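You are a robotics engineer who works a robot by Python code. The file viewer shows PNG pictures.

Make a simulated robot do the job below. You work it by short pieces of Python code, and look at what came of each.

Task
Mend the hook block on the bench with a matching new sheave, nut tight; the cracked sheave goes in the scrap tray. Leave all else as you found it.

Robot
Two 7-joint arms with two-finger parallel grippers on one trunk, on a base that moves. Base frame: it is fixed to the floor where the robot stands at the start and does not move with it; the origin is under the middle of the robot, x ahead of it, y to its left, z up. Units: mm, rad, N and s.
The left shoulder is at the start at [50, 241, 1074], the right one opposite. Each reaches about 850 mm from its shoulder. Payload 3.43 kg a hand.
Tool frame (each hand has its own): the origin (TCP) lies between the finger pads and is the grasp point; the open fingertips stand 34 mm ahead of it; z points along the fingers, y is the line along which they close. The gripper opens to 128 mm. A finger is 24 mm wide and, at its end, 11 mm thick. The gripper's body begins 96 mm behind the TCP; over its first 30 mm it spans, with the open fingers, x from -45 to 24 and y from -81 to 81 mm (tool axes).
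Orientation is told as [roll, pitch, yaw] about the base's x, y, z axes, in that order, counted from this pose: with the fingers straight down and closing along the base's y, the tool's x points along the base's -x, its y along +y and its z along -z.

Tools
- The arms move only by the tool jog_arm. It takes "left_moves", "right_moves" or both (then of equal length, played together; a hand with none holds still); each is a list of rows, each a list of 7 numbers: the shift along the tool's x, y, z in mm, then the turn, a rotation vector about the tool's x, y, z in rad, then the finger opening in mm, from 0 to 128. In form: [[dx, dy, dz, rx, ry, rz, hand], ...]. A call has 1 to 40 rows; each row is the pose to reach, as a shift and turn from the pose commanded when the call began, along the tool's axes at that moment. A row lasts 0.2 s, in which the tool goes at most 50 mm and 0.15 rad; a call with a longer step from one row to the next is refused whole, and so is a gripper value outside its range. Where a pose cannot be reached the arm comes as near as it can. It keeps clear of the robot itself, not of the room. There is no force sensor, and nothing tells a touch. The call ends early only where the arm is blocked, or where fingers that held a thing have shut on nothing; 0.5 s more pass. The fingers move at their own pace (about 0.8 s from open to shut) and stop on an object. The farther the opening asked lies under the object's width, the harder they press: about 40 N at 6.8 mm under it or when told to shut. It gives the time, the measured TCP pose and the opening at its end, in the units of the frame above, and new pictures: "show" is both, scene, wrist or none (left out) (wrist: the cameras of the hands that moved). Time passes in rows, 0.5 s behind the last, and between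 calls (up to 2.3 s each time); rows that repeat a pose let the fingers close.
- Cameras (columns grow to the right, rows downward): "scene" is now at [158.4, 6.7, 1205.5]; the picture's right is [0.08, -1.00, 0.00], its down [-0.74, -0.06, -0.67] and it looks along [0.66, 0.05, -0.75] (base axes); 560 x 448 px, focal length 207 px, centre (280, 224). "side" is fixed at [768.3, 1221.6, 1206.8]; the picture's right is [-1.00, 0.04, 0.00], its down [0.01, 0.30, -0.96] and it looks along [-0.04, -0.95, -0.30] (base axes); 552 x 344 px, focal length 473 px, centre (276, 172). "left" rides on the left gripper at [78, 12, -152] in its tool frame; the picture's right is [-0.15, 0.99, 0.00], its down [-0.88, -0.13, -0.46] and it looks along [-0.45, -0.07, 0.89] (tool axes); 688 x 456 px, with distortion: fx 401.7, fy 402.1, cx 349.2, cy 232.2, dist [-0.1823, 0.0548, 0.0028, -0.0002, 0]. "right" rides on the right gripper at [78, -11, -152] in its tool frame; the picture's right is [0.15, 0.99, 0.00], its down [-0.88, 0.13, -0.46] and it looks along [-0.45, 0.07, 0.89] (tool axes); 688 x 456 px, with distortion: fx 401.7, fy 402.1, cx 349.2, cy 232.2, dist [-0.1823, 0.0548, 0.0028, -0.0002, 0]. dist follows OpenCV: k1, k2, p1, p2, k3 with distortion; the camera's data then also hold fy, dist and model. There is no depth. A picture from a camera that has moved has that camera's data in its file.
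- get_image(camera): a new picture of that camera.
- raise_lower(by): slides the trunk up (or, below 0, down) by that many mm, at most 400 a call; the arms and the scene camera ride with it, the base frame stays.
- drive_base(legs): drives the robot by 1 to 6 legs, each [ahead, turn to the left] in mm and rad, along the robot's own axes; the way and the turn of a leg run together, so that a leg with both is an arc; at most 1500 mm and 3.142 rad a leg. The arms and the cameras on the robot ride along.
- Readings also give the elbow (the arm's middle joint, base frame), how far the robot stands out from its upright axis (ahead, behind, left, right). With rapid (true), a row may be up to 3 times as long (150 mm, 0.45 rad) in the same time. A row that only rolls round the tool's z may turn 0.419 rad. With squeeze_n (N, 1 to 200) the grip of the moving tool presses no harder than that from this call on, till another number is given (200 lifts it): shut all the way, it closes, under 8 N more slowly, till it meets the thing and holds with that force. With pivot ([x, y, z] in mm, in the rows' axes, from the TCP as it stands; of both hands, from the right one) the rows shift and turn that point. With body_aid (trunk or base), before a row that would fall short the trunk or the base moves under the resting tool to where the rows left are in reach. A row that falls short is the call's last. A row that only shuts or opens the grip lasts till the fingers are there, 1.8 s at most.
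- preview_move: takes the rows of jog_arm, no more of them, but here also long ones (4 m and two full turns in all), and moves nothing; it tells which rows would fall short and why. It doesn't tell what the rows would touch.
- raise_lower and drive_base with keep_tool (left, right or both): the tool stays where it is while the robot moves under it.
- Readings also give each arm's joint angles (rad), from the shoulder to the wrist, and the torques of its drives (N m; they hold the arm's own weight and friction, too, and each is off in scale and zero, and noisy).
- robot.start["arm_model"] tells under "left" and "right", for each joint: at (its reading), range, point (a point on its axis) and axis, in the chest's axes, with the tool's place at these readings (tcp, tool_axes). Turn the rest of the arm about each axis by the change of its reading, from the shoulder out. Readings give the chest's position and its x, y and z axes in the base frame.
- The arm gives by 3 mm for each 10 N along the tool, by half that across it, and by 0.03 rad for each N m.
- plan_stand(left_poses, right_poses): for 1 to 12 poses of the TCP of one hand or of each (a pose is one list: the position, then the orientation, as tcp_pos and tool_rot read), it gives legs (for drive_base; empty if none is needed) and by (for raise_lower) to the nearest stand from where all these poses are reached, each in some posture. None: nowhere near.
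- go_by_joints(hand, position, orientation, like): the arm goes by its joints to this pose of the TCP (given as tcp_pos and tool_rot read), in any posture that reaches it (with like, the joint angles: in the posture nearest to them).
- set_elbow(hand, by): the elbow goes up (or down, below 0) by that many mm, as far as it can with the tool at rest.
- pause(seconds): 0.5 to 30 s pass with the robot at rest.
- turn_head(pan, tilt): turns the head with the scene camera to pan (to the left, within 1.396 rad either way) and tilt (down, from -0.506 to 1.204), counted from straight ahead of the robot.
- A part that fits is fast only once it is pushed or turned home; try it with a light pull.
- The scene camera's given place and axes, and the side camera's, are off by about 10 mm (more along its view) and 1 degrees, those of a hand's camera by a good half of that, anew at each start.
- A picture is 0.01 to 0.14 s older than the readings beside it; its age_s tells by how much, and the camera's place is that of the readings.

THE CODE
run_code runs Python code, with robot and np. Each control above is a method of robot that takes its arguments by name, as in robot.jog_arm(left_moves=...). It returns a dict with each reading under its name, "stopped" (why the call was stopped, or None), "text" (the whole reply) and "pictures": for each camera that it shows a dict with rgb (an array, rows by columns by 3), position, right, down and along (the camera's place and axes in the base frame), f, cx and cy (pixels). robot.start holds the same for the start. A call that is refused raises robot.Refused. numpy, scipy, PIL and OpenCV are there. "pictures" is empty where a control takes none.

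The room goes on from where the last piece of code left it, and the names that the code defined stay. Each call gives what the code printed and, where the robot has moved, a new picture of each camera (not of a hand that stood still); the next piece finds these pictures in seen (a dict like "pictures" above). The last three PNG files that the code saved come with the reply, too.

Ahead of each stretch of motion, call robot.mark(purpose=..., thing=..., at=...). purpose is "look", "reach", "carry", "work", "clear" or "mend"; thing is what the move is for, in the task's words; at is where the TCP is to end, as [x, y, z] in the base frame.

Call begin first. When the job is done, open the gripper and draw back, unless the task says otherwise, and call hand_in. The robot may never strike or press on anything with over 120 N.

Request:
begin()

```text
The code runs in /workdir/runs/start0.
time_s: 0.0
left_tcp_pos: [393.6, 199.1, 965.5]
left_tool_rot: [0.001, 0.001, 0.002]
left_finger_gap: 127.8
left_joint angles: [1.635, 0.819, -1.216, 1.981, -1.361, 1.918, -1.932]
left_joint torques: [10.28, -0.39, 6.2, -1.35, 0.02, -0.07, 0.05]
left_elbow: [277.5, 457.0, 1094.6]
right_tcp_pos: [331.8, -168.1, 933.2]
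right_tool_rot: [-0.002, 0.001, 0.001]
right_finger_gap: 127.9
right_joint angles: [1.388, 0.73, -0.998, 2.218, -1.401, 2.011, -1.655]
right_joint torques: [9.39, 0.22, 5.17, -0.99, 0.06, 0.02, 0.08]
right_elbow: [288.3, -435.2, 1039.4]
trunk travel left (down, up): [-245.0, 156.0]
robot x, y, heading: [2.6, -1.3, 0.008]
stands out: [438.0, 280.0, 521.0, 506.0]
chest position: [-0.7, -0.1, 1073.7]
chest axes: [[1.0, 0.0, 0.0], [0.0, 1.0, 0.0], [0.0, 0.0, 1.0]]
head pan, tilt: [0.075, 0.843]
at 0 s; pictures: scene, right, left, side
```

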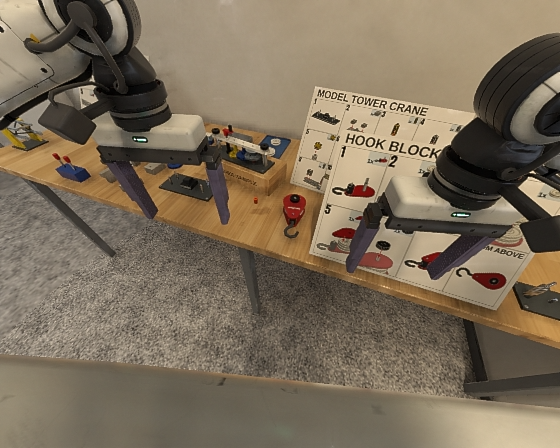

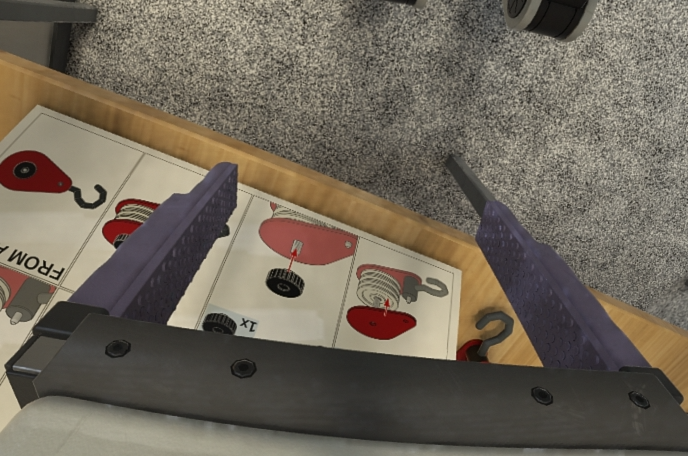

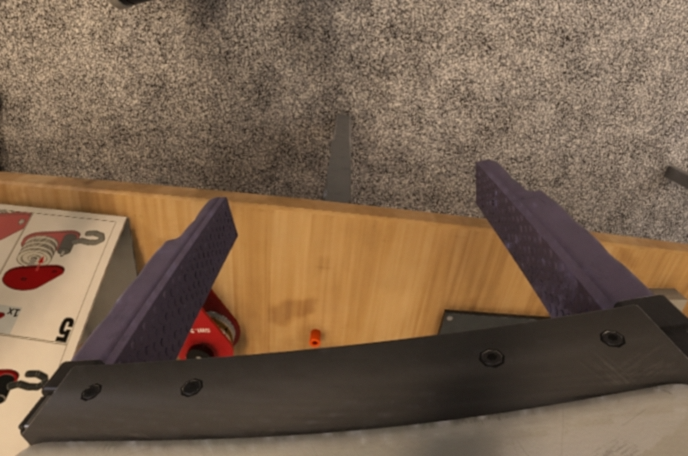

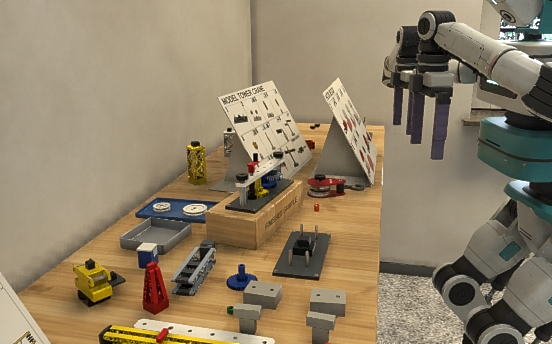

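```python
import cv2, pickle
from PIL import Image
print(robot.start.keys())
for k,v in robot.start['pictures'].items():
    print(k,{a:(b if a!='rgb' else b.shape) for a,b in v.items()})
print(robot.start['arm_model'])
def crop(img,box,s,name):
    im=Image.fromarray(img).crop(box)
    im=im.resize((int(im.width*s),int(im.height*s)),Image.BICUBIC)
    im.save(name)
P=robot.start['pictures']
crop(P['scene']['rgb'],(150,80,560,330),3.5,'a.png')
crop(P['side']['rgb'],(100,130,400,300),5,'b.png')
crop(P['right']['rgb'],(0,90,540,380),2.6,'c.png')
```

```text
dict_keys(['stopped', 'text', 'time_s', 'left_tcp_pos', 'left_tool_rot', 'left_finger_gap', 'left_joint angles', 'left_joint torques', 'left_elbow', 'right_tcp_pos', 'right_tool_rot', 'right_finger_gap', 'right_joint angles', 'right_joint torques', 'right_elbow', 'trunk travel left (down, up)', 'robot x, y, heading', 'stands out', 'chest position', 'chest axes', 'head pan, tilt', 'pictures', 'arm_model'])
scene {'position': array([ 158.4,    6.7, 1205.5]), 'right': array([ 0.0755, -0.9971,  0.    ]), 'down': array([-0.7447, -0.0564, -0.665 ]), 'along': array([ 0.6631,  0.0502, -0.7468]), 'f': 206.8, 'cx': 280.0, 'cy': 224.0, 'age_s': 0.052, 'rgb': (448, 560, 3)}
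right {'position': array([ 254.4, -178.2, 1084.9]), 'right': array([-0.1463,  0.9892, -0.001 ]), 'down': array([0.8798, 0.1307, 0.457 ]), 'along': array([ 0.4522,  0.066 , -0.8895]), 'f': 401.7, 'cx': 349.2, 'cy': 232.2, 'fy': 402.1, 'dist': array([-0.1823,  0.0548,  0.0028, -0.0002,  0.    ]), 'model': 'radial', 'age_s': 0.04, 'rgb': (456, 688, 3)}
left {'position': array([ 316.3,  210.6, 1115.8]), 'right': array([ 0.1448,  0.9895, -0.0012]), 'down': array([ 0.8801, -0.1283,  0.4572]), 'along': array([ 0.4523, -0.0673, -0.8894]), 'f': 401.7, 'cx': 349.2, 'cy': 232.2, 'fy': 402.1, 'dist': array([-0.1823,  0.0548,  0.0028, -0.0002,  0.    ]), 'model': 'radial', 'age_s': 0.049, 'rgb': (456, 688, 3)}
side {'position': array([ 768.3, 1221.6, 1206.8]), 'right': array([-0.9991,  0.0423,  0.    ]), 'down': array([ 0.0125,  0.2961, -0.9551]), 'along': array([-0.0404, -0.9542, -0.2963]), 'f': 472.6, 'cx': 276.0, 'cy': 172.0, 'age_s': 0.027, 'rgb': (344, 552, 3)}
{'left': {'at': [1.6359, 0.81804, -1.21632, 1.98095, -1.36066, 1.91812, -1.93295], 'range': [[-1.15192, 2.96706], [-0.40143, 2.56563], [-2.56563, 2.56563], [0.03491, 2.51327], [-2.86234, 2.86234], [-2.00713, 2.00713], [-3.00197, 3.00197]], 'point': [[50.0, 176.7, 0.0], [50.0, 241.1, 0.0], [113.4, 309.0, 4.1], [274.7, 454.6, 21.6], [324.5, 378.5, 58.2], [392.6, 199.2, 127.7], [392.6, 199.2, 72.7]], 'axis': [[0.0, -1.0, 0.0], [-0.065, 0.0, 0.9979], [-0.6822, -0.7298, -0.0444], [0.3138, -0.2373, -0.9194], [-0.3337, 0.8789, -0.3407], [0.9348, 0.3551, 0.0005], [-0.0007, 0.0002, 1.0]], 'slides': [False, False, False, False, False, False, False], 'tcp': [392.7, 199.1, -108.3], 'tool_axes': [[-1.0, -0.001, -0.0007], [-0.001, 1.0, -0.0002], [0.0007, -0.0002, -1.0]]}, 'right': {'at': [1.38771, 0.73042, -0.99833, 2.21866, -1.40202,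 2.00992, -1.65527], 'range': [[-1.15192, 2.96706], [-0.40143, 2.56563], [-2.56563, 2.56563], [0.03491, 2.51327], [-2.86234, 2.86234], [-2.00713, 2.00713], [-3.00197, 3.00197]], 'point': [[50.0, -176.8, 0.0], [50.0, -241.2, 0.0], [118.1, -303.2, -12.6], [290.1, -435.4, -33.4], [316.9, -351.9, 10.4], [332.5, -167.9, 97.2], [332.4, -167.9, 42.2]], 'axis': [[0.0, -1.0, 0.0], [-0.182, 0.0, -0.9833], [0.7325, -0.6671, -0.1356], [-0.2023, -0.4035, 0.8923], [0.0762, 0.9019, 0.4251], [-0.9965, 0.0841, 0.0002], [-0.0002, -0.0001, -1.0]], 'slides': [False, False, False, False, False, False, False], 'tcp': [332.4, -168.0, -138.8], 'tool_axes': [[-1.0, -0.0002, 0.0002], [-0.0002, 1.0, -0.0001], [-0.0002, -0.0001, -1.0]]}}
at 0 s; pictures: a.png, b.png, c.png
```

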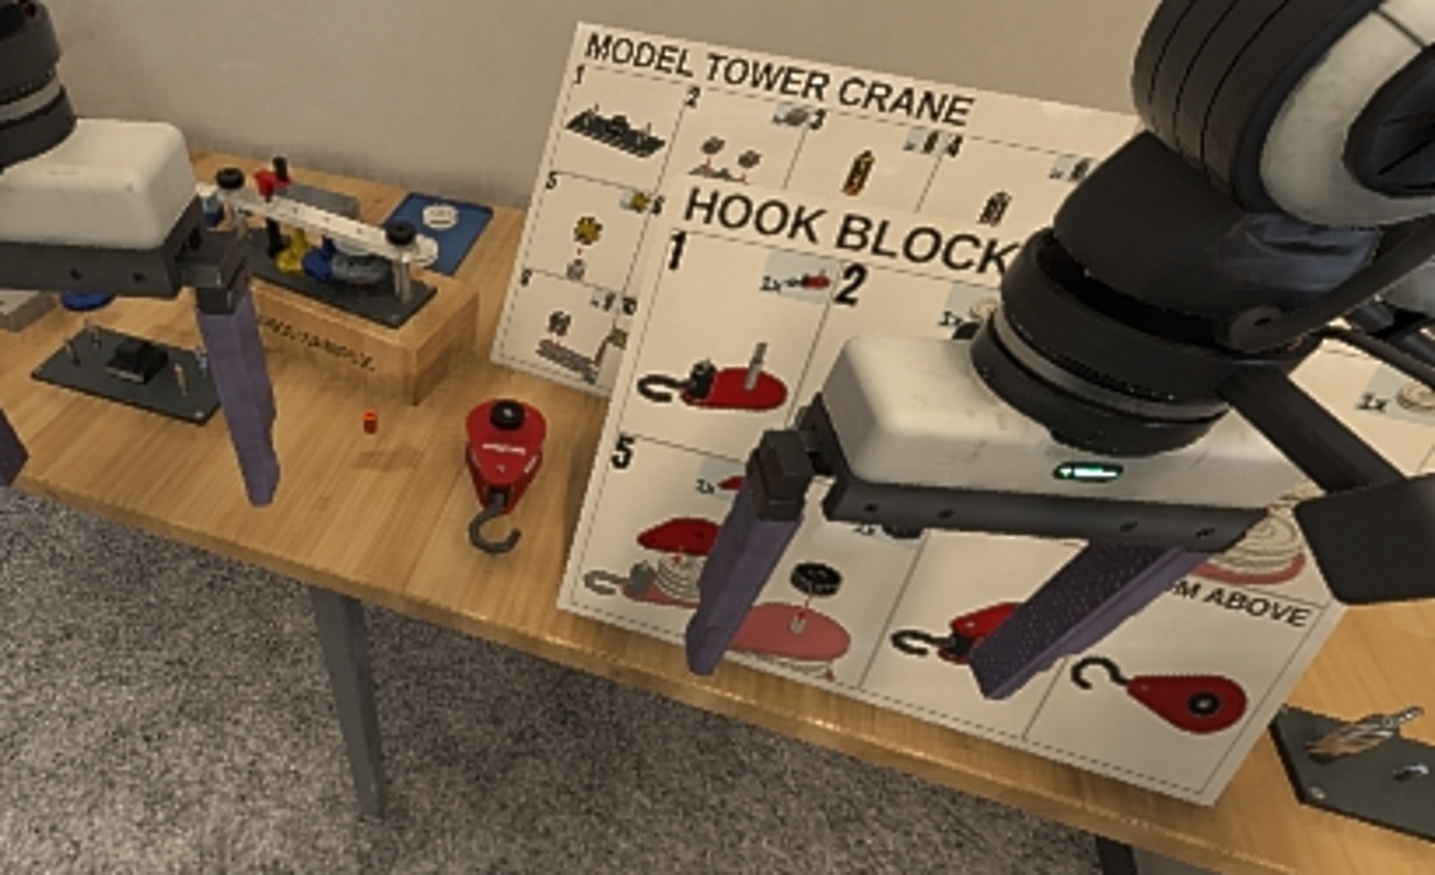

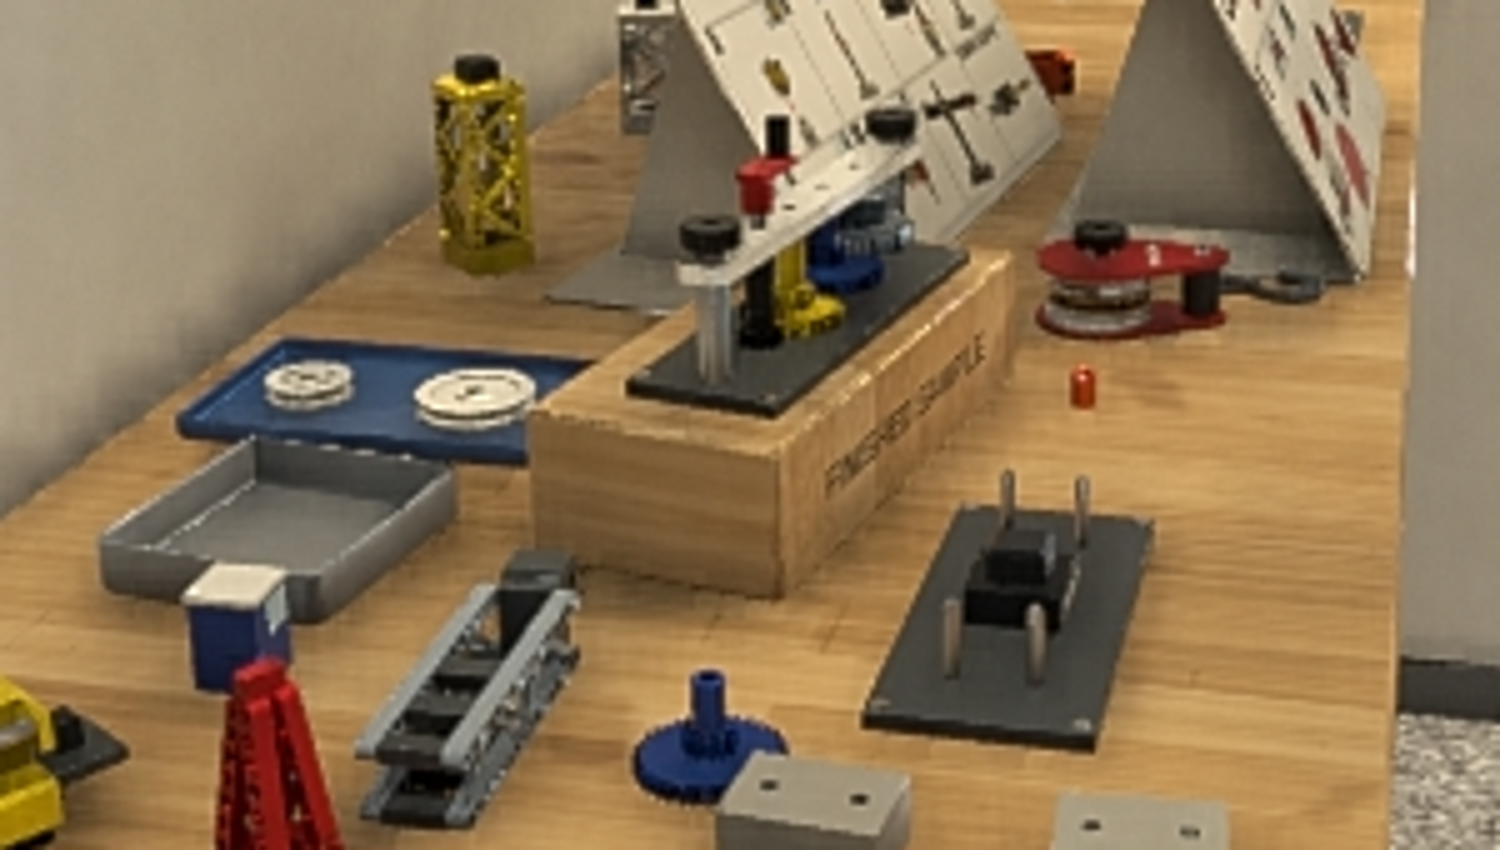

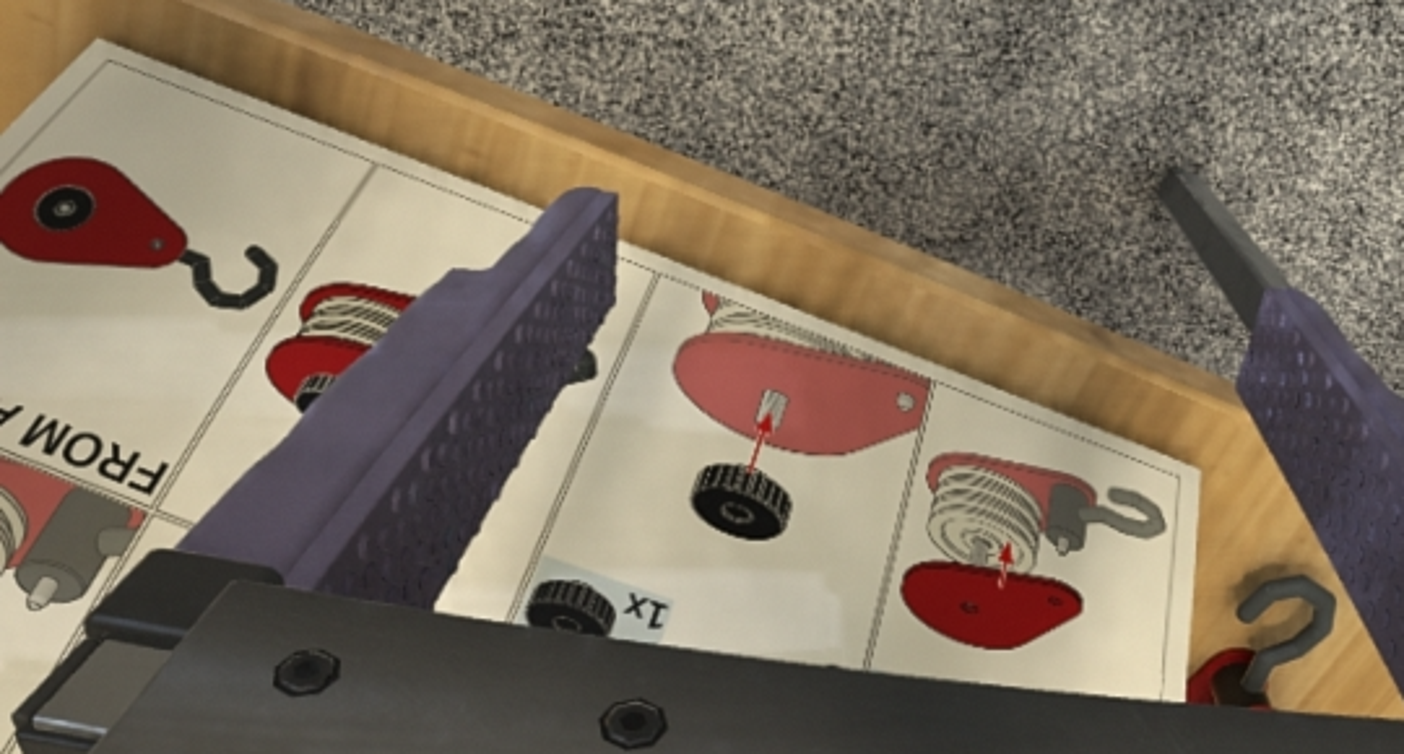

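```python
from scipy.spatial.transform import Rotation as Rot
def Kof(c):
    return np.array([[c['f'],0,c['cx']],[0,c.get('fy',c['f']),c['cy']],[0,0,1.]])
def Rc(c): return np.array([c['right'],c['down'],c['along']]).T
def ray(c,u,v):
    if 'dist' in c:
        p=cv2.undistortPointsIter(np.array([[[u,v]]],float),Kof(c),np.array(c['dist'],float),None,None,(3,100,1e-9))[0,0]
    else: p=np.array([(u-c['cx'])/c['f'],(v-c['cy'])/c['f']])
    d=Rc(c)@np.array([p[0],p[1],1]);return np.array(c['position'],float),d/np.linalg.norm(d)
def onz(c,u,v,z):
    o,d=ray(c,u,v);return o+d*(z-o[2])/d[2]
def tri(*obs):
    A=np.zeros((3,3));b=np.zeros(3);rs=[]
    for c,u,v in obs:
        o,d=ray(c,u,v);M=np.eye(3)-np.outer(d,d);A+=M;b+=M@o;rs.append((o,M))
    p=np.linalg.solve(A,b)
    return p.round(1),[round(float(np.linalg.norm(M@(p-o))),1) for o,M in rs]
def proj(c,p):
    p=np.atleast_2d(np.array(p,float))
    q=(p-c['position'])@Rc(c)
    uv,_=cv2.projectPoints(q,np.zeros(3),np.zeros(3),Kof(c),np.array(c.get('dist',np.zeros(5)),float))
    return uv[:,0]
np.set_printoptions(suppress=True,precision=3)
S=P['scene'];D=P['side'];L=P['left'];R_=P['right']
def sa(x,y): return (150+x/3.5-.5,80+y/3.5-.5)
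def sb(x,y): return (100+x/5-.5,130+y/5-.5)
print('nut',tri((S,*sa(508,410)),(D,*sb(1100,228))))
print('nut',tri((S,*sa(508,410)),(D,*sb(1100,228)),(L,198,356)))
print('red',tri((S,*sa(370,415)),(D,*sb(1083,371)),(L,315,343)))
print('red',tri((S,*sa(370,430)),(D,*sb(1083,404)),(L,316,333)))
print('sheave small',tri((S,*sa(440,212)),(D,*sb(309,380))))
print('box corner',tri((S,*sa(416,345)),(D,*sb(1014,252))))
print('box corner low',tri((S,*sa(414,404)),(D,*sb(1010,385))))
print('board corner',tri((S,*sa(559,604)),(D,*sb(1366,281)),(L,126,216),(R_,461,269)))
print('sample nut',tri((S,*sa(401,229)),(D,*sb(892,115))))
print('sample nut2',tri((S,*sa(229,176)),(D,*sb(709,224))))
print('pin',tri((S,*sa(502,467)),(D,*sb(1200,254))))
```

```text
nut (array([600.6,   0.5, 820.5]), [4.0, 4.0])
nut (array([598.9,   2.8, 817.2]), [8.3, 0.9, 8.6])
red (array([623.7, 122.9, 782.4]), [9.0, 2.3, 7.0])
red (array([623.3, 123.7, 765.4]), [8.4, 2.5, 6.1])
sheave small (array([1013.1,   93.5,  776.7]), [5.4, 5.4])
box corner (array([656.8,  81. , 835.9]), [6.2, 6.2])
box corner low (array([659.7,  86.9, 766.8]), [7.8, 7.8])
board corner (array([443.2, -41.2, 770.1]), [11.1, 4.3, 5.4, 5.8])
sample nut (array([717.4,  95.8, 910.1]), [2.9, 2.9])
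sample nut2 (array([803.1, 265.1, 909.1]), [3.8, 3.8])
pin (array([547.3,   3.6, 807. ]), [5.8, 5.8])
at 0 s; pictures: none, as the robot has not moved
```

```python
def plan(c,z,xr,yr,s,grid=100):
    xs=np.arange(xr[1],xr[0],-1/s);ys=np.arange(yr[1],yr[0],-1/s)
    Y,X=np.meshgrid(ys,xs)
    pts=np.stack([X,Y,np.full_like(X,z)],-1).reshape(-1,3)
    q=(pts-c['position'])@Rc(c)
    x=q[:,0]/q[:,2];y=q[:,1]/q[:,2];r2=x*x+y*y
    if 'dist' in c:
        k1,k2,p1,p2,k3=c['dist'];f=1+k1*r2+k2*r2**2
        x,y=x*f+2*p1*x*y+p2*(r2+2*x*x),y*f+p1*(r2+2*y*y)+2*p2*x*y
    u=x*c['f']+c['cx'];v=y*c.get('fy',c['f'])+c['cy'];u[q[:,2]<=0]=-1e4
    im=cv2.remap(c['rgb'],u.reshape(X.shape).astype('f4'),v.reshape(X.shape).astype('f4'),cv2.INTER_CUBIC)
    if grid:
        for gx in np.arange(np.ceil(xr[0]/grid)*grid,xr[1],grid):
            r=int((xr[1]-gx)*s);cv2.putText(im,str(int(gx)),(0,r),0,.45,(0,255,255),1)
            for gy in np.arange(np.ceil(yr[0]/grid)*grid,yr[1],grid):
                cc=int((yr[1]-gy)*s);cv2.drawMarker(im,(cc,r),(0,255,255),0,6,1)
        for gy in np.arange(np.ceil(yr[0]/grid)*grid,yr[1],grid):
            cv2.putText(im,str(int(gy)),(int((yr[1]-gy)*s),12),0,.45,(0,255,255),1)
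    return im
Image.fromarray(plan(S,765,(100,1300),(-700,900),.8)).save('a.png')
Image.fromarray(plan(D,765,(100,1300),(-700,900),.8)).save('b.png')
crop(D['rgb'],(0,0,552,344),2.5,'c.png')
```

```text
at 0 s; pictures: a.png, b.png, c.png
```

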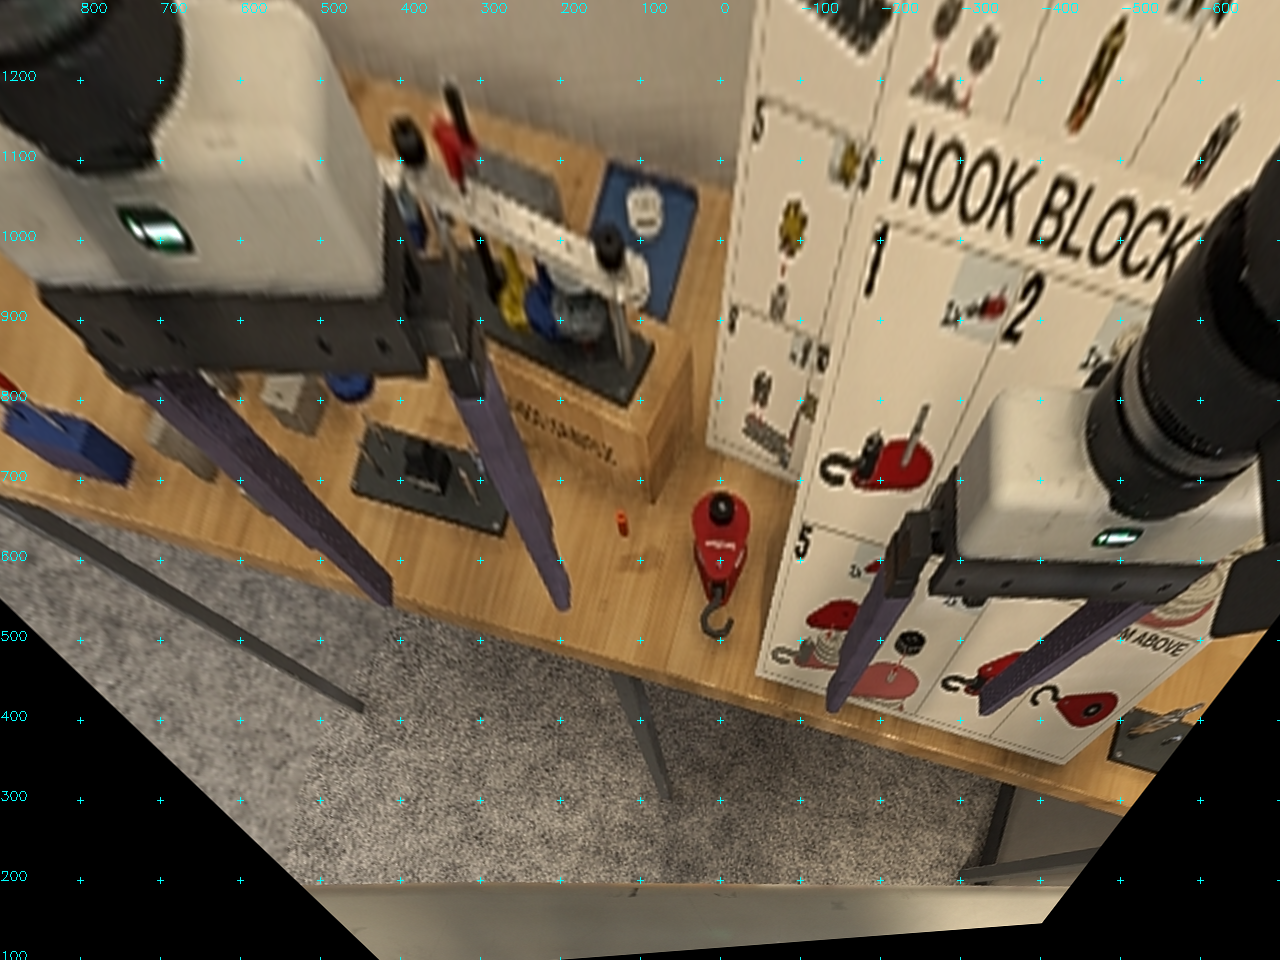

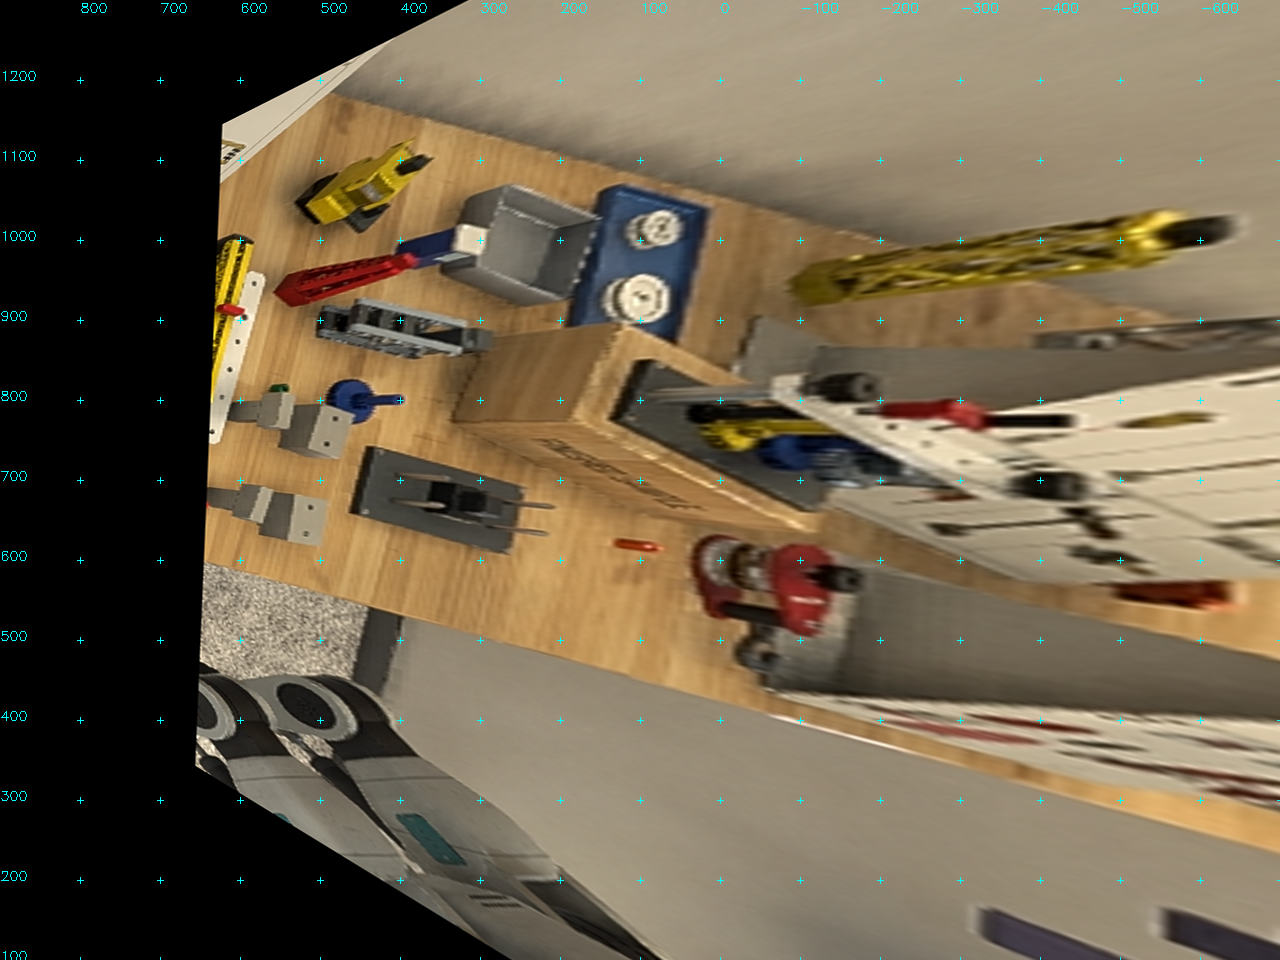

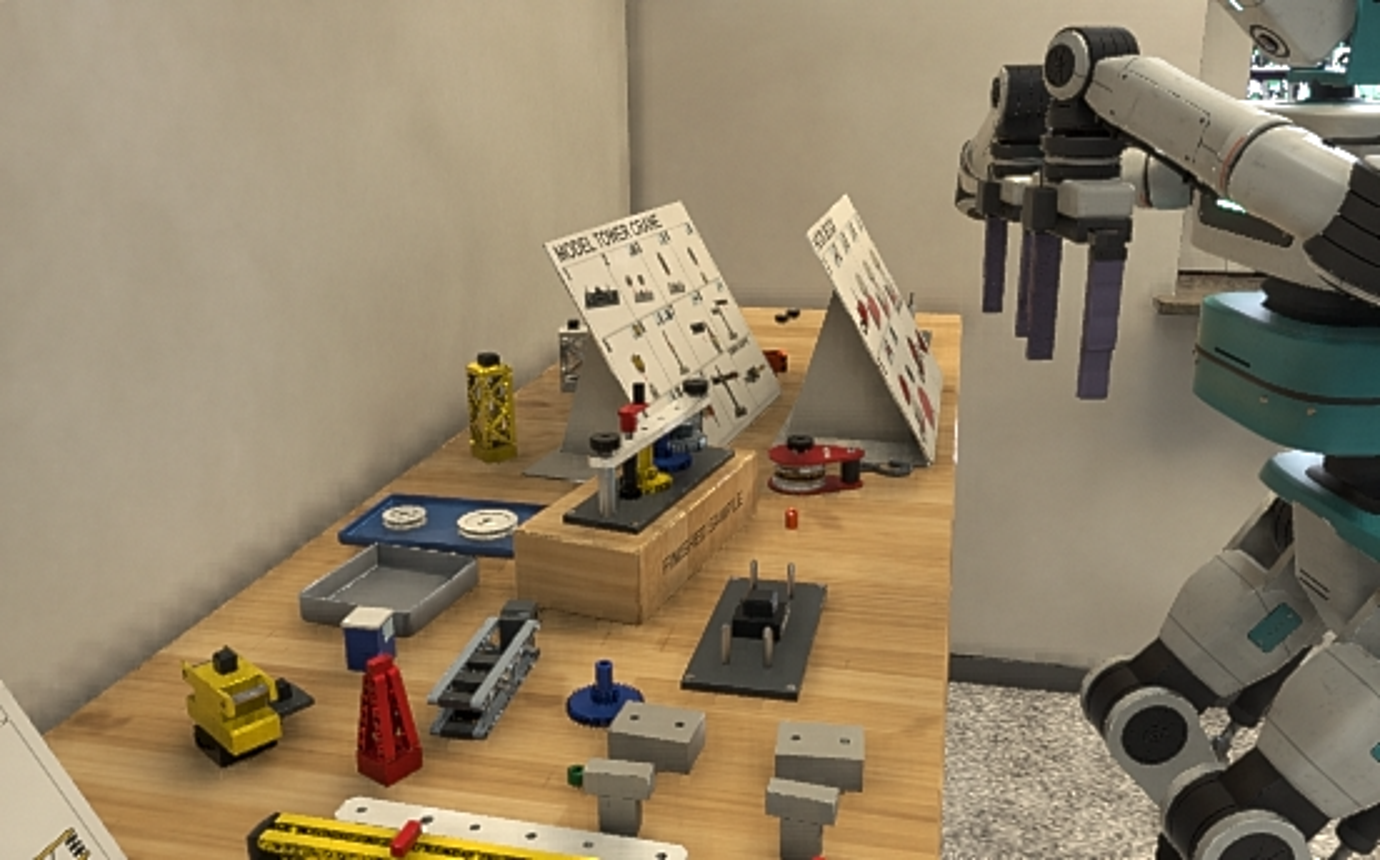

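```python
def sc(x,y): return (x/2.5-.5,y/2.5-.5)
print('board top-left',tri((S,*sa(672,175)),(D,*sc(807,234))))
print('board bottom right',tri((S,*sa(1213,803)),(R_,38,105)))
print('board2 top-left',tri((S,*sa(578,22)),(D,*sc(543,243))))
print('board2 bottom-left',onz(S,*sa(491,360),768))
print('leg foot',onz(S,255,314,0),onz(L,343,113,0),onz(R_,451,155,0))
print('leg foot',tri((S,255,314),(L,343,113),(R_,451,155)))
print('wheel',onz(R_,560,38,80),onz(R_,505,20,80),onz(R_,400,3,80),onz(L,130,3,80))
print('crank',tri((S,*sa(280,159)),(D,*sb(777,117))))
for uv in [(0,172),(200,193),(340,203),(480,220),(687,243)]: print('edge',onz(L,*uv,765))
for uv in [(0,52),(200,130),(470,235),(687,330)]: print('edgeR',onz(R_,*uv,765))
def ony(c,u,v,y):
    o,d=ray(c,u,v);return o+d*(y-o[1])/d[1]
for n,uv in dict(belly_top=(1203,298),belly=(1194,350),bellylow=(1197,398),bellybot=(1290,448),hip=(1260,470),thigh=(1200,570),knee=(1082,695)).items():
    print(n,ony(D,*sc(*uv),-80),ony(D,*sc(*uv),0))
AM=robot.start['arm_model']
def fk(h,q):
    m=AM[h];T=np.eye(4);pts=[]
    for i in range(7):
        p=np.array(m['point'][i]);a=np.array(m['axis'][i]);a=a/np.linalg.norm(a)
        pts.append(T[:3,:3]@p+T[:3,3])
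        R=Rot.from_rotvec(a*(q[i]-m['at'][i])).as_matrix();Ti=np.eye(4);Ti[:3,:3]=R;Ti[:3,3]=p-R@p;T=T@Ti
    return T[:3,:3]@np.array(m['tcp'])+T[:3,3],T[:3,:3]@np.array(m['tool_axes']).T,np.array(pts)
R0=np.diag([-1.,1,-1])
def Rof(rpy): return Rot.from_euler('xyz',rpy).as_matrix()@R0
def rpyof(R): return Rot.from_matrix(R@R0).as_euler('xyz')
def avg(cam,n=8):
    ims=[robot.get_image(camera=cam)['pictures'][cam] for _ in range(n)]
    c=dict(ims[-1]);c['rgb']=np.mean([i['rgb'] for i in ims],0).round().astype('u1');return c
D2=avg('side');L2=avg('left');S2=avg('scene')
crop(D2['rgb'],(295,160,375,215),14,'a.png')
crop(L2['rgb'],(160,270,340,370),7,'b.png')
crop(S2['rgb'],(0,0,330,260),4,'c.png')
print(robot.get_image(camera='side')['text'])
```

```text
board top-left (array([ 583.7,  -85. , 1025.1]), [3.0, 3.0])
board bottom right (array([ 328.8, -403.5,  799.5]), [6.2, 6.2])
board2 top-left (array([ 871.9,  -41.6, 1023.9]), [2.1, 2.1])
board2 bottom-left [741.336  16.961 768.   ]
leg foot [542.17  176.778   0.   ] [516.262 162.741   0.   ] [522.224 149.827   0.   ]
leg foot (array([527.4, 163.6,  -2.8]), [19.7, 10.5, 12.9])
wheel [162.074 326.541  80.   ] [152.525 177.962  80.   ] [163.332 -74.95   80.   ] [ 136.865 -308.696   80.   ]
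crank (array([773.6, 204.9, 939.1]), [3.2, 3.2])
edge [ 371.808 -163.757  765.   ]
edge [432.002  48.415 765.   ]
edge [462.668 179.931 765.   ]
edge [499.785 313.611 765.   ]
edge [562.141 560.776 765.   ]
edgeR [ 292.573 -464.493  765.   ]
edgeR [ 341.652 -289.283  765.   ]
edgeR [403.565 -44.919 765.   ]
edgeR [485.948 262.989 765.   ]
belly_top [131.037 -80.    953.558] [170.205   0.    969.123]
belly [133.674 -80.    892.995] [172.68    0.    912.283]
bellylow [122.722 -80.    835.486] [162.401   0.    858.308]
bellybot [  2.201 -80.    772.487] [ 49.287   0.    799.181]
hip [ 34.579 -80.    745.352] [ 79.676   0.    773.714]
thigh [ 90.731 -80.    616.867] [132.376   0.    653.126]
knee [220.275 -80.    448.111] [253.958   0.    494.742]
taken
at 0 s; pictures: a.png, b.png, c.png
```

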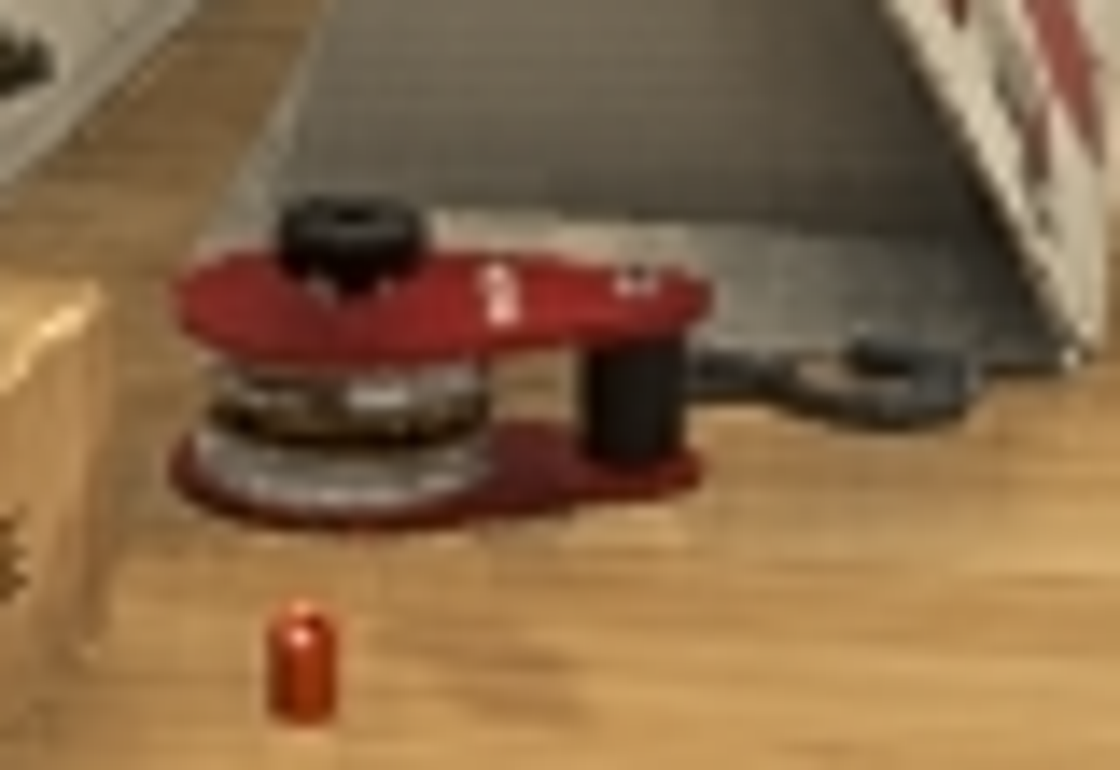

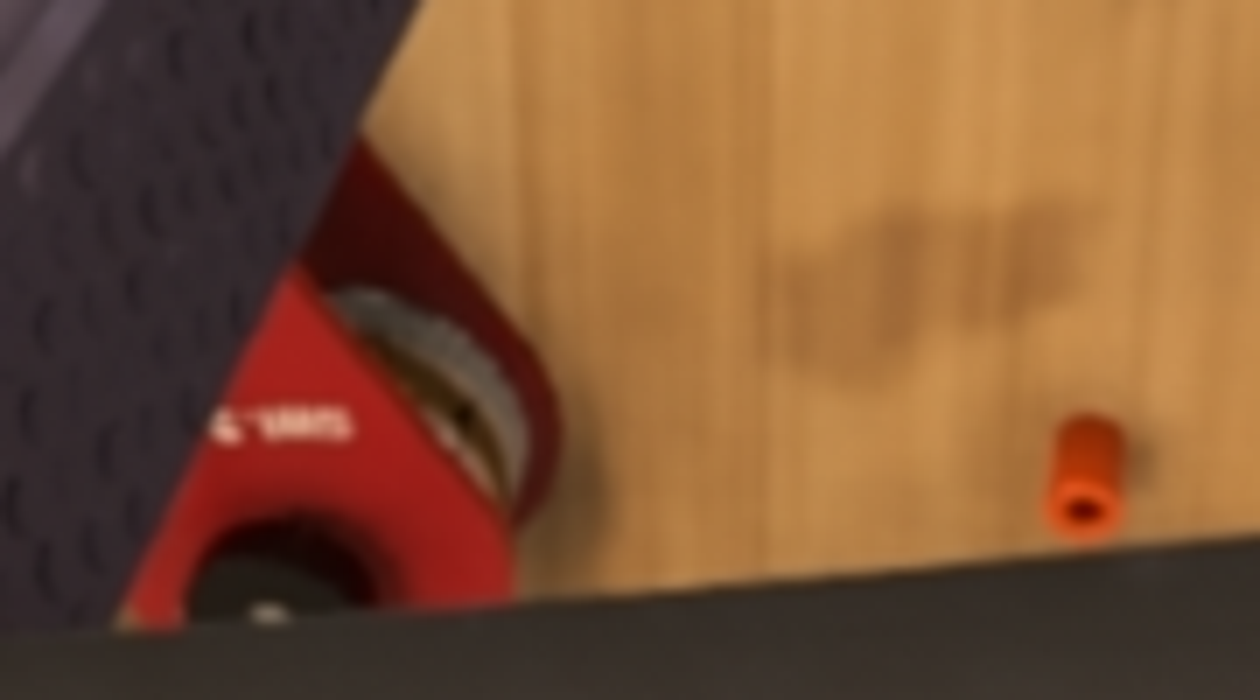

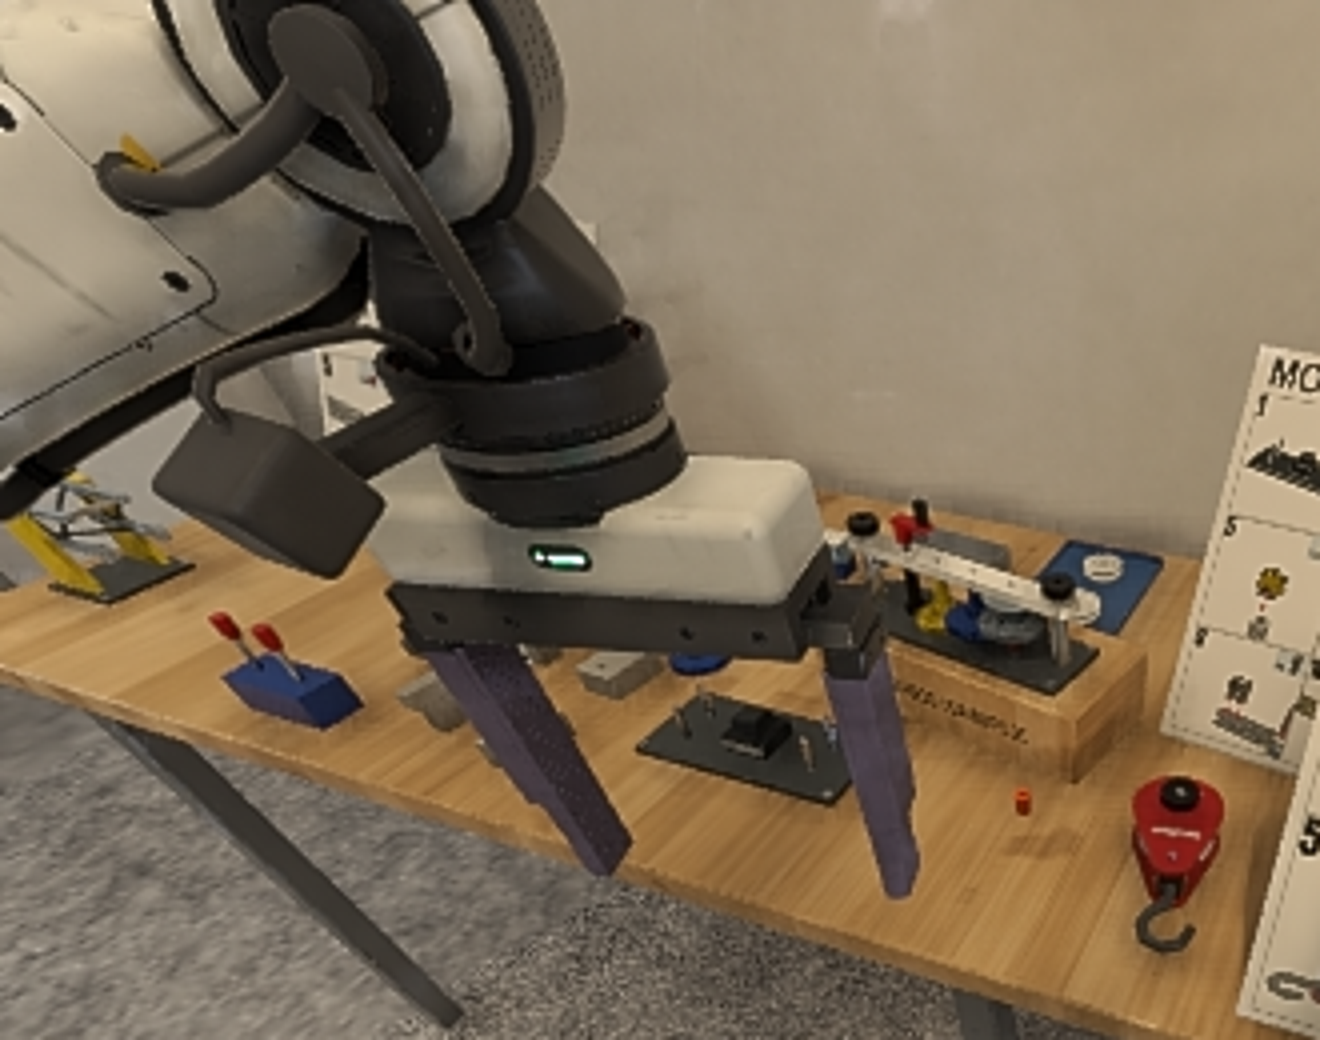

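```python
st=robot.start
def rowof(p0,Ra,p,R,g):
    return list(Ra.T@(np.array(p)-p0))+list(Rot.from_matrix(Ra.T@R).as_rotvec())+[g]
def test_stand(x,y,h,dz,hand,poses):
    Rz=Rot.from_euler('z',-h).as_matrix()
    p0=np.array(st[hand+'_tcp_pos']);Ra=Rof(st[hand+'_tool_rot'])
    rows=[[float(v) for v in rowof(p0,Ra,Rz@(np.array(p[:3])-[x,y,dz]),Rz@Rof(p[3:6]),60)] for p in poses]
    r=robot.preview_move(**{hand+'_moves':rows});print(hand,r['text']);return r
for stand in [(200,190,-.5,100)]:
    r=test_stand(*stand,'right',[[440,-15,870,0,-.52,.35],[469,-5,806,0,-.52,.35],[469,40,806,0,-.52,.35]])
    print(r.keys())
    test_stand(*stand,'left',[[600,60,920,0,0,-1.5],[600,48,840,0,0,-1.5]])
    test_stand(*stand,'left',[[600,48,900,0,0,0],[600,48,815,0,0,0],[570,205,800,0,0,0],[565,300,800,0,0,0]])
    test_stand(*stand,'left',[[700,100,1000,0,0,0],[850,130,990,0,0,-.4],[850,130,803,0,0,-.4]])
    test_stand(*stand,'left',[[700,100,1000,0,0,0],[920,104,990,0,-.25,-.4],[920,104,803,0,-.25,-.4]])
    test_stand(*stand,'left',[[700,100,1000,0,0,0],[980,265,990,0,-.25,-.3],[980,265,803,0,-.25,-.3]])
print(ony(D,*sc(1160,830),100),ony(D,*sc(1160,830),130),ony(D,*sc(1082,695),-100),ony(D,*sc(1082,695),-130))
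```

```text
right right hand would fall short: row 1 (row 1: joint 4 at its end (1 is at the shoulder); short by 64.0 mm and 0.332 rad; another posture of the arm reaches the last pose; with body_aid the robot looks for a place from which the rows are in reach)
dict_keys(['stopped', 'text', 'right hand would fall short', 'pictures'])
left every row is in reach
left every row is in reach
left every row is in reach
left every row is in reach
left every row is in reach
[188.988 100.    378.287] [204.483 130.    400.447] [ 211.854 -100.     436.453] [ 199.223 -130.     418.967]
at 0 s; pictures: scene, side
```

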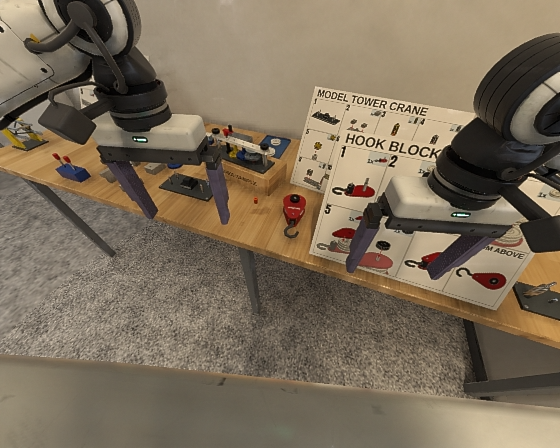

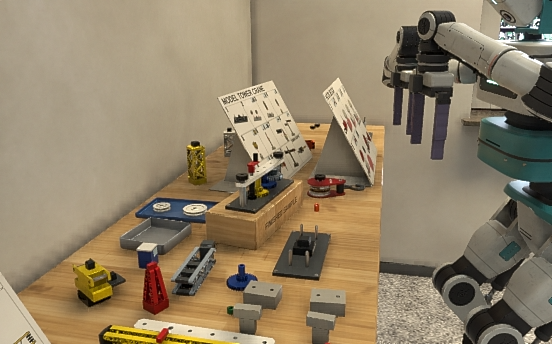

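```python
for stand in [(200,190,-.5,100),(190,200,-.55,100),(180,200,-.6,100),(190,200,-.55,130)]:
    print(stand)
    r=test_stand(*stand,'right',[[450,-15,880,0,-.3,.2],[469,-5,806,0,-.52,.3],[469,40,806,0,-.52,.3]])
    r=test_stand(*stand,'right',[[445,-10,850,0,-.45,.15],[469,-5,806,0,-.45,.15],[469,40,806,0,-.45,.15]])
    test_stand(*stand,'left',[[700,100,1000,0,0,0],[920,104,990,0,-.2,-.4],[920,104,803,0,-.2,-.4]])
    test_stand(*stand,'left',[[600,60,920,0,0,-1.5],[600,48,840,0,0,-1.5],[600,48,840,0,0,-1.7],[600,48,840,0,0,-1.9],[600,48,840,0,0,-2.1]])
```

```text
(200, 190, -0.5, 100)
right every row is in reach
right every row is in reach
left every row is in reach
left left hand would fall short: row 4, 5 (row 4: joint 7 at its end (1 is at the shoulder); short by 0.0 mm and 0.157 rad; another posture of the arm reaches the last pose; with body_aid the robot looks for a place from which the rows are in reach)
(190, 200, -0.55, 100)
right every row is in reach
right every row is in reach
left every row is in reach
left left hand would fall short: row 4, 5 (row 4: joint 7 at its end (1 is at the shoulder); short by 0.0 mm and 0.175 rad; another posture of the arm reaches the last pose; with body_aid the robot looks for a place from which the rows are in reach)
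(180, 200, -0.6, 100)
right every row is in reach
right every row is in reach
left every row is in reach
left left hand would fall short: row 4, 5 (row 4: joint 7 at its end (1 is at the shoulder); short by 0.0 mm and 0.175 rad; another posture of the arm reaches the last pose; with body_aid the robot looks for a place from which the rows are in reach)
(190, 200, -0.55, 130)
right every row is in reach
right every row is in reach
left every row is in reach
left left hand would fall short: row 4, 5 (row 4: joint 7 at its end (1 is at the shoulder); short by 0.0 mm and 0.157 rad; another posture of the arm reaches the last pose; with body_aid the robot looks for a place from which the rows are in reach)
at 0 s; pictures: scene, side
```

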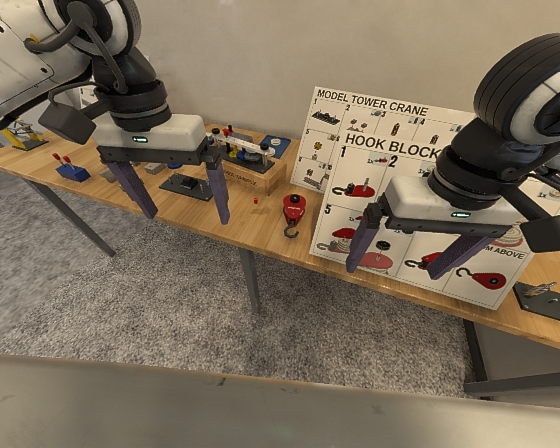

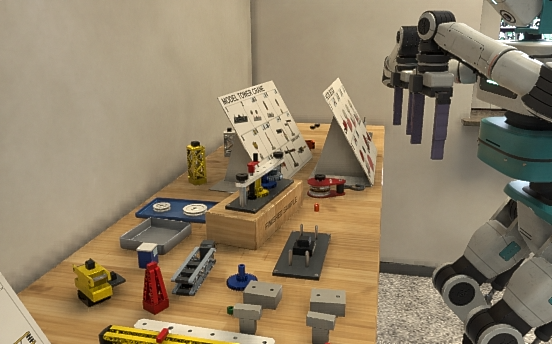

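```python
crop(R_['rgb'],(340,0,688,120),4,'a.png')
def simdrive(legs,leg=(522,158)):
    x=y=h=0;dm=1e9
    for a,t in legs:
        for k in range(100):
            x+=a/100*np.cos(h+t/200);y+=a/100*np.sin(h+t/200);h+=t/100
            dx,dy=leg[0]-x,leg[1]-y;u=dx*np.cos(h)+dy*np.sin(h);v=-dx*np.sin(h)+dy*np.cos(h)
            d=min(np.hypot(max(u-175,0),max(abs(v)-335,0)),np.hypot(max(u-230,0),max(abs(v)-190,0)))
            if d<dm: dm=d;w=(round(u),round(v))
    return round(x),round(y),round(h,2),round(dm),w
for legs in ([[0,.81],[276,0],[0,-1.36]],[[0,1.14],[272,0],[0,-1.69],[90,0]],[[0,1.2],[170,0],[150,-1.75]],[[0,1.2],[230,0],[60,-1.75],[60,0]],[[0,1.3],[210,0],[80,-1.85],[70,0]]):
    print(legs,simdrive(legs))
```

```text
[[0, 0.81], [276, 0], [0, -1.36]] (190, 200, -0.55, 23, (198, -269))
[[0, 1.14], [272, 0], [0, -1.69], [90, 0]] (190, 200, -0.55, 40, (195, -370))
[[0, 1.2], [170, 0], [150, -1.75]] (186, 200, -0.55, 77, (218, -399))
[[0, 1.2], [230, 0], [60, -1.75], [60, 0]] (184, 200, -0.55, 61, (205, -388))
[[0, 1.3], [210, 0], [80, -1.85], [70, 0]] (180, 191, -0.55, 79, (309, 151))
at 0 s; pictures: a.png
```

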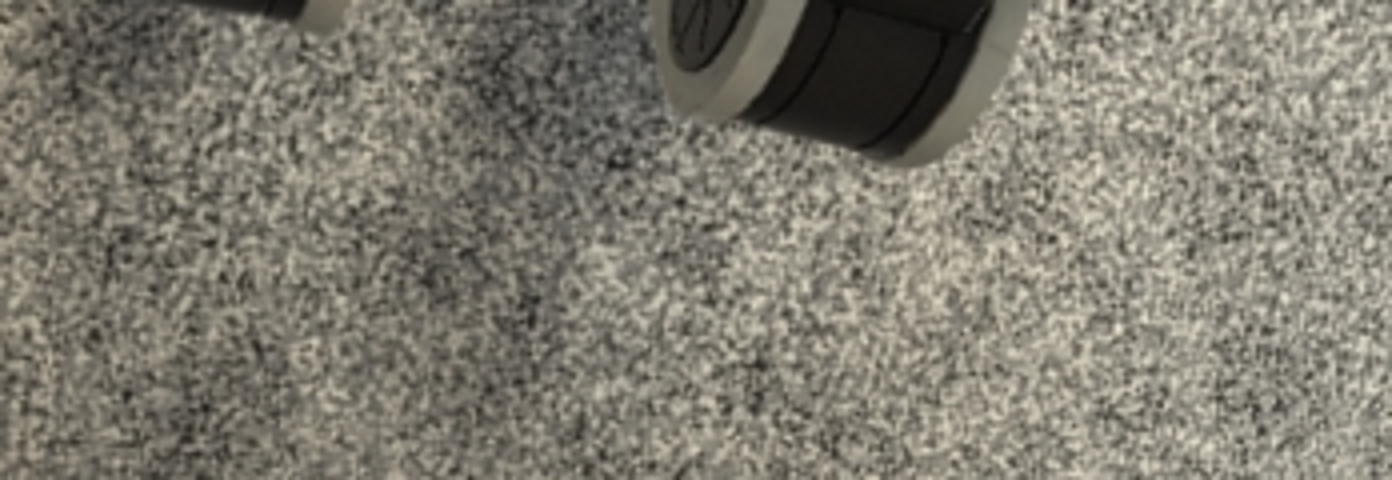

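```python
def show(r):
    for k in ['stopped','time_s','left_tcp_pos','left_tool_rot','left_finger_gap','left_joint angles','left_joint torques','left_elbow','right_tcp_pos','right_tool_rot','right_finger_gap','right_joint angles','right_joint torques','right_elbow','robot x, y, heading','chest position']:
        if k in r: print(k,r[k])
robot.mark(purpose='reach',thing='hook block',at=[630,165,1075])
r=robot.raise_lower(by=110);print(r['stopped'],r['right_elbow'],r['right_tcp_pos'])
if r['stopped'] is None:
    r=robot.drive_base(legs=[[0,1.2],[170,0],[153,-1.75]])
show(r);st=r
```

```text
None [287.9, -436.1, 1152.7] [332.1, -167.9, 1044.7]
stopped None
time_s 10.7
left_tcp_pos [623.6, 184.2, 1074.8]
left_tool_rot [0.0, -0.001, -0.505]
left_finger_gap 127.8
left_joint angles [1.634, 0.817, -1.215, 1.981, -1.363, 1.92, -1.932]
left_joint torques [10.42, 0.31, 6.45, -0.95, 0.07, -0.03, 0.07]
left_elbow [647.5, 466.8, 1203.3]
right_tcp_pos [394.0, -106.5, 1044.5]
right_tool_rot [0.001, 0.002, -0.505]
right_finger_gap 127.9
right_joint angles [1.388, 0.73, -1.0, 2.218, -1.403, 2.009, -1.656]
right_joint torques [9.38, -0.21, 5.23, -0.88, 0.06, 0.02, 0.07]
right_elbow [229.4, -317.9, 1149.5]
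robot x, y, heading [180.4, 199.4, -0.499]
chest position [183.7, 200.6, 1183.5]
at 11 s; pictures: scene, right, left, side
```

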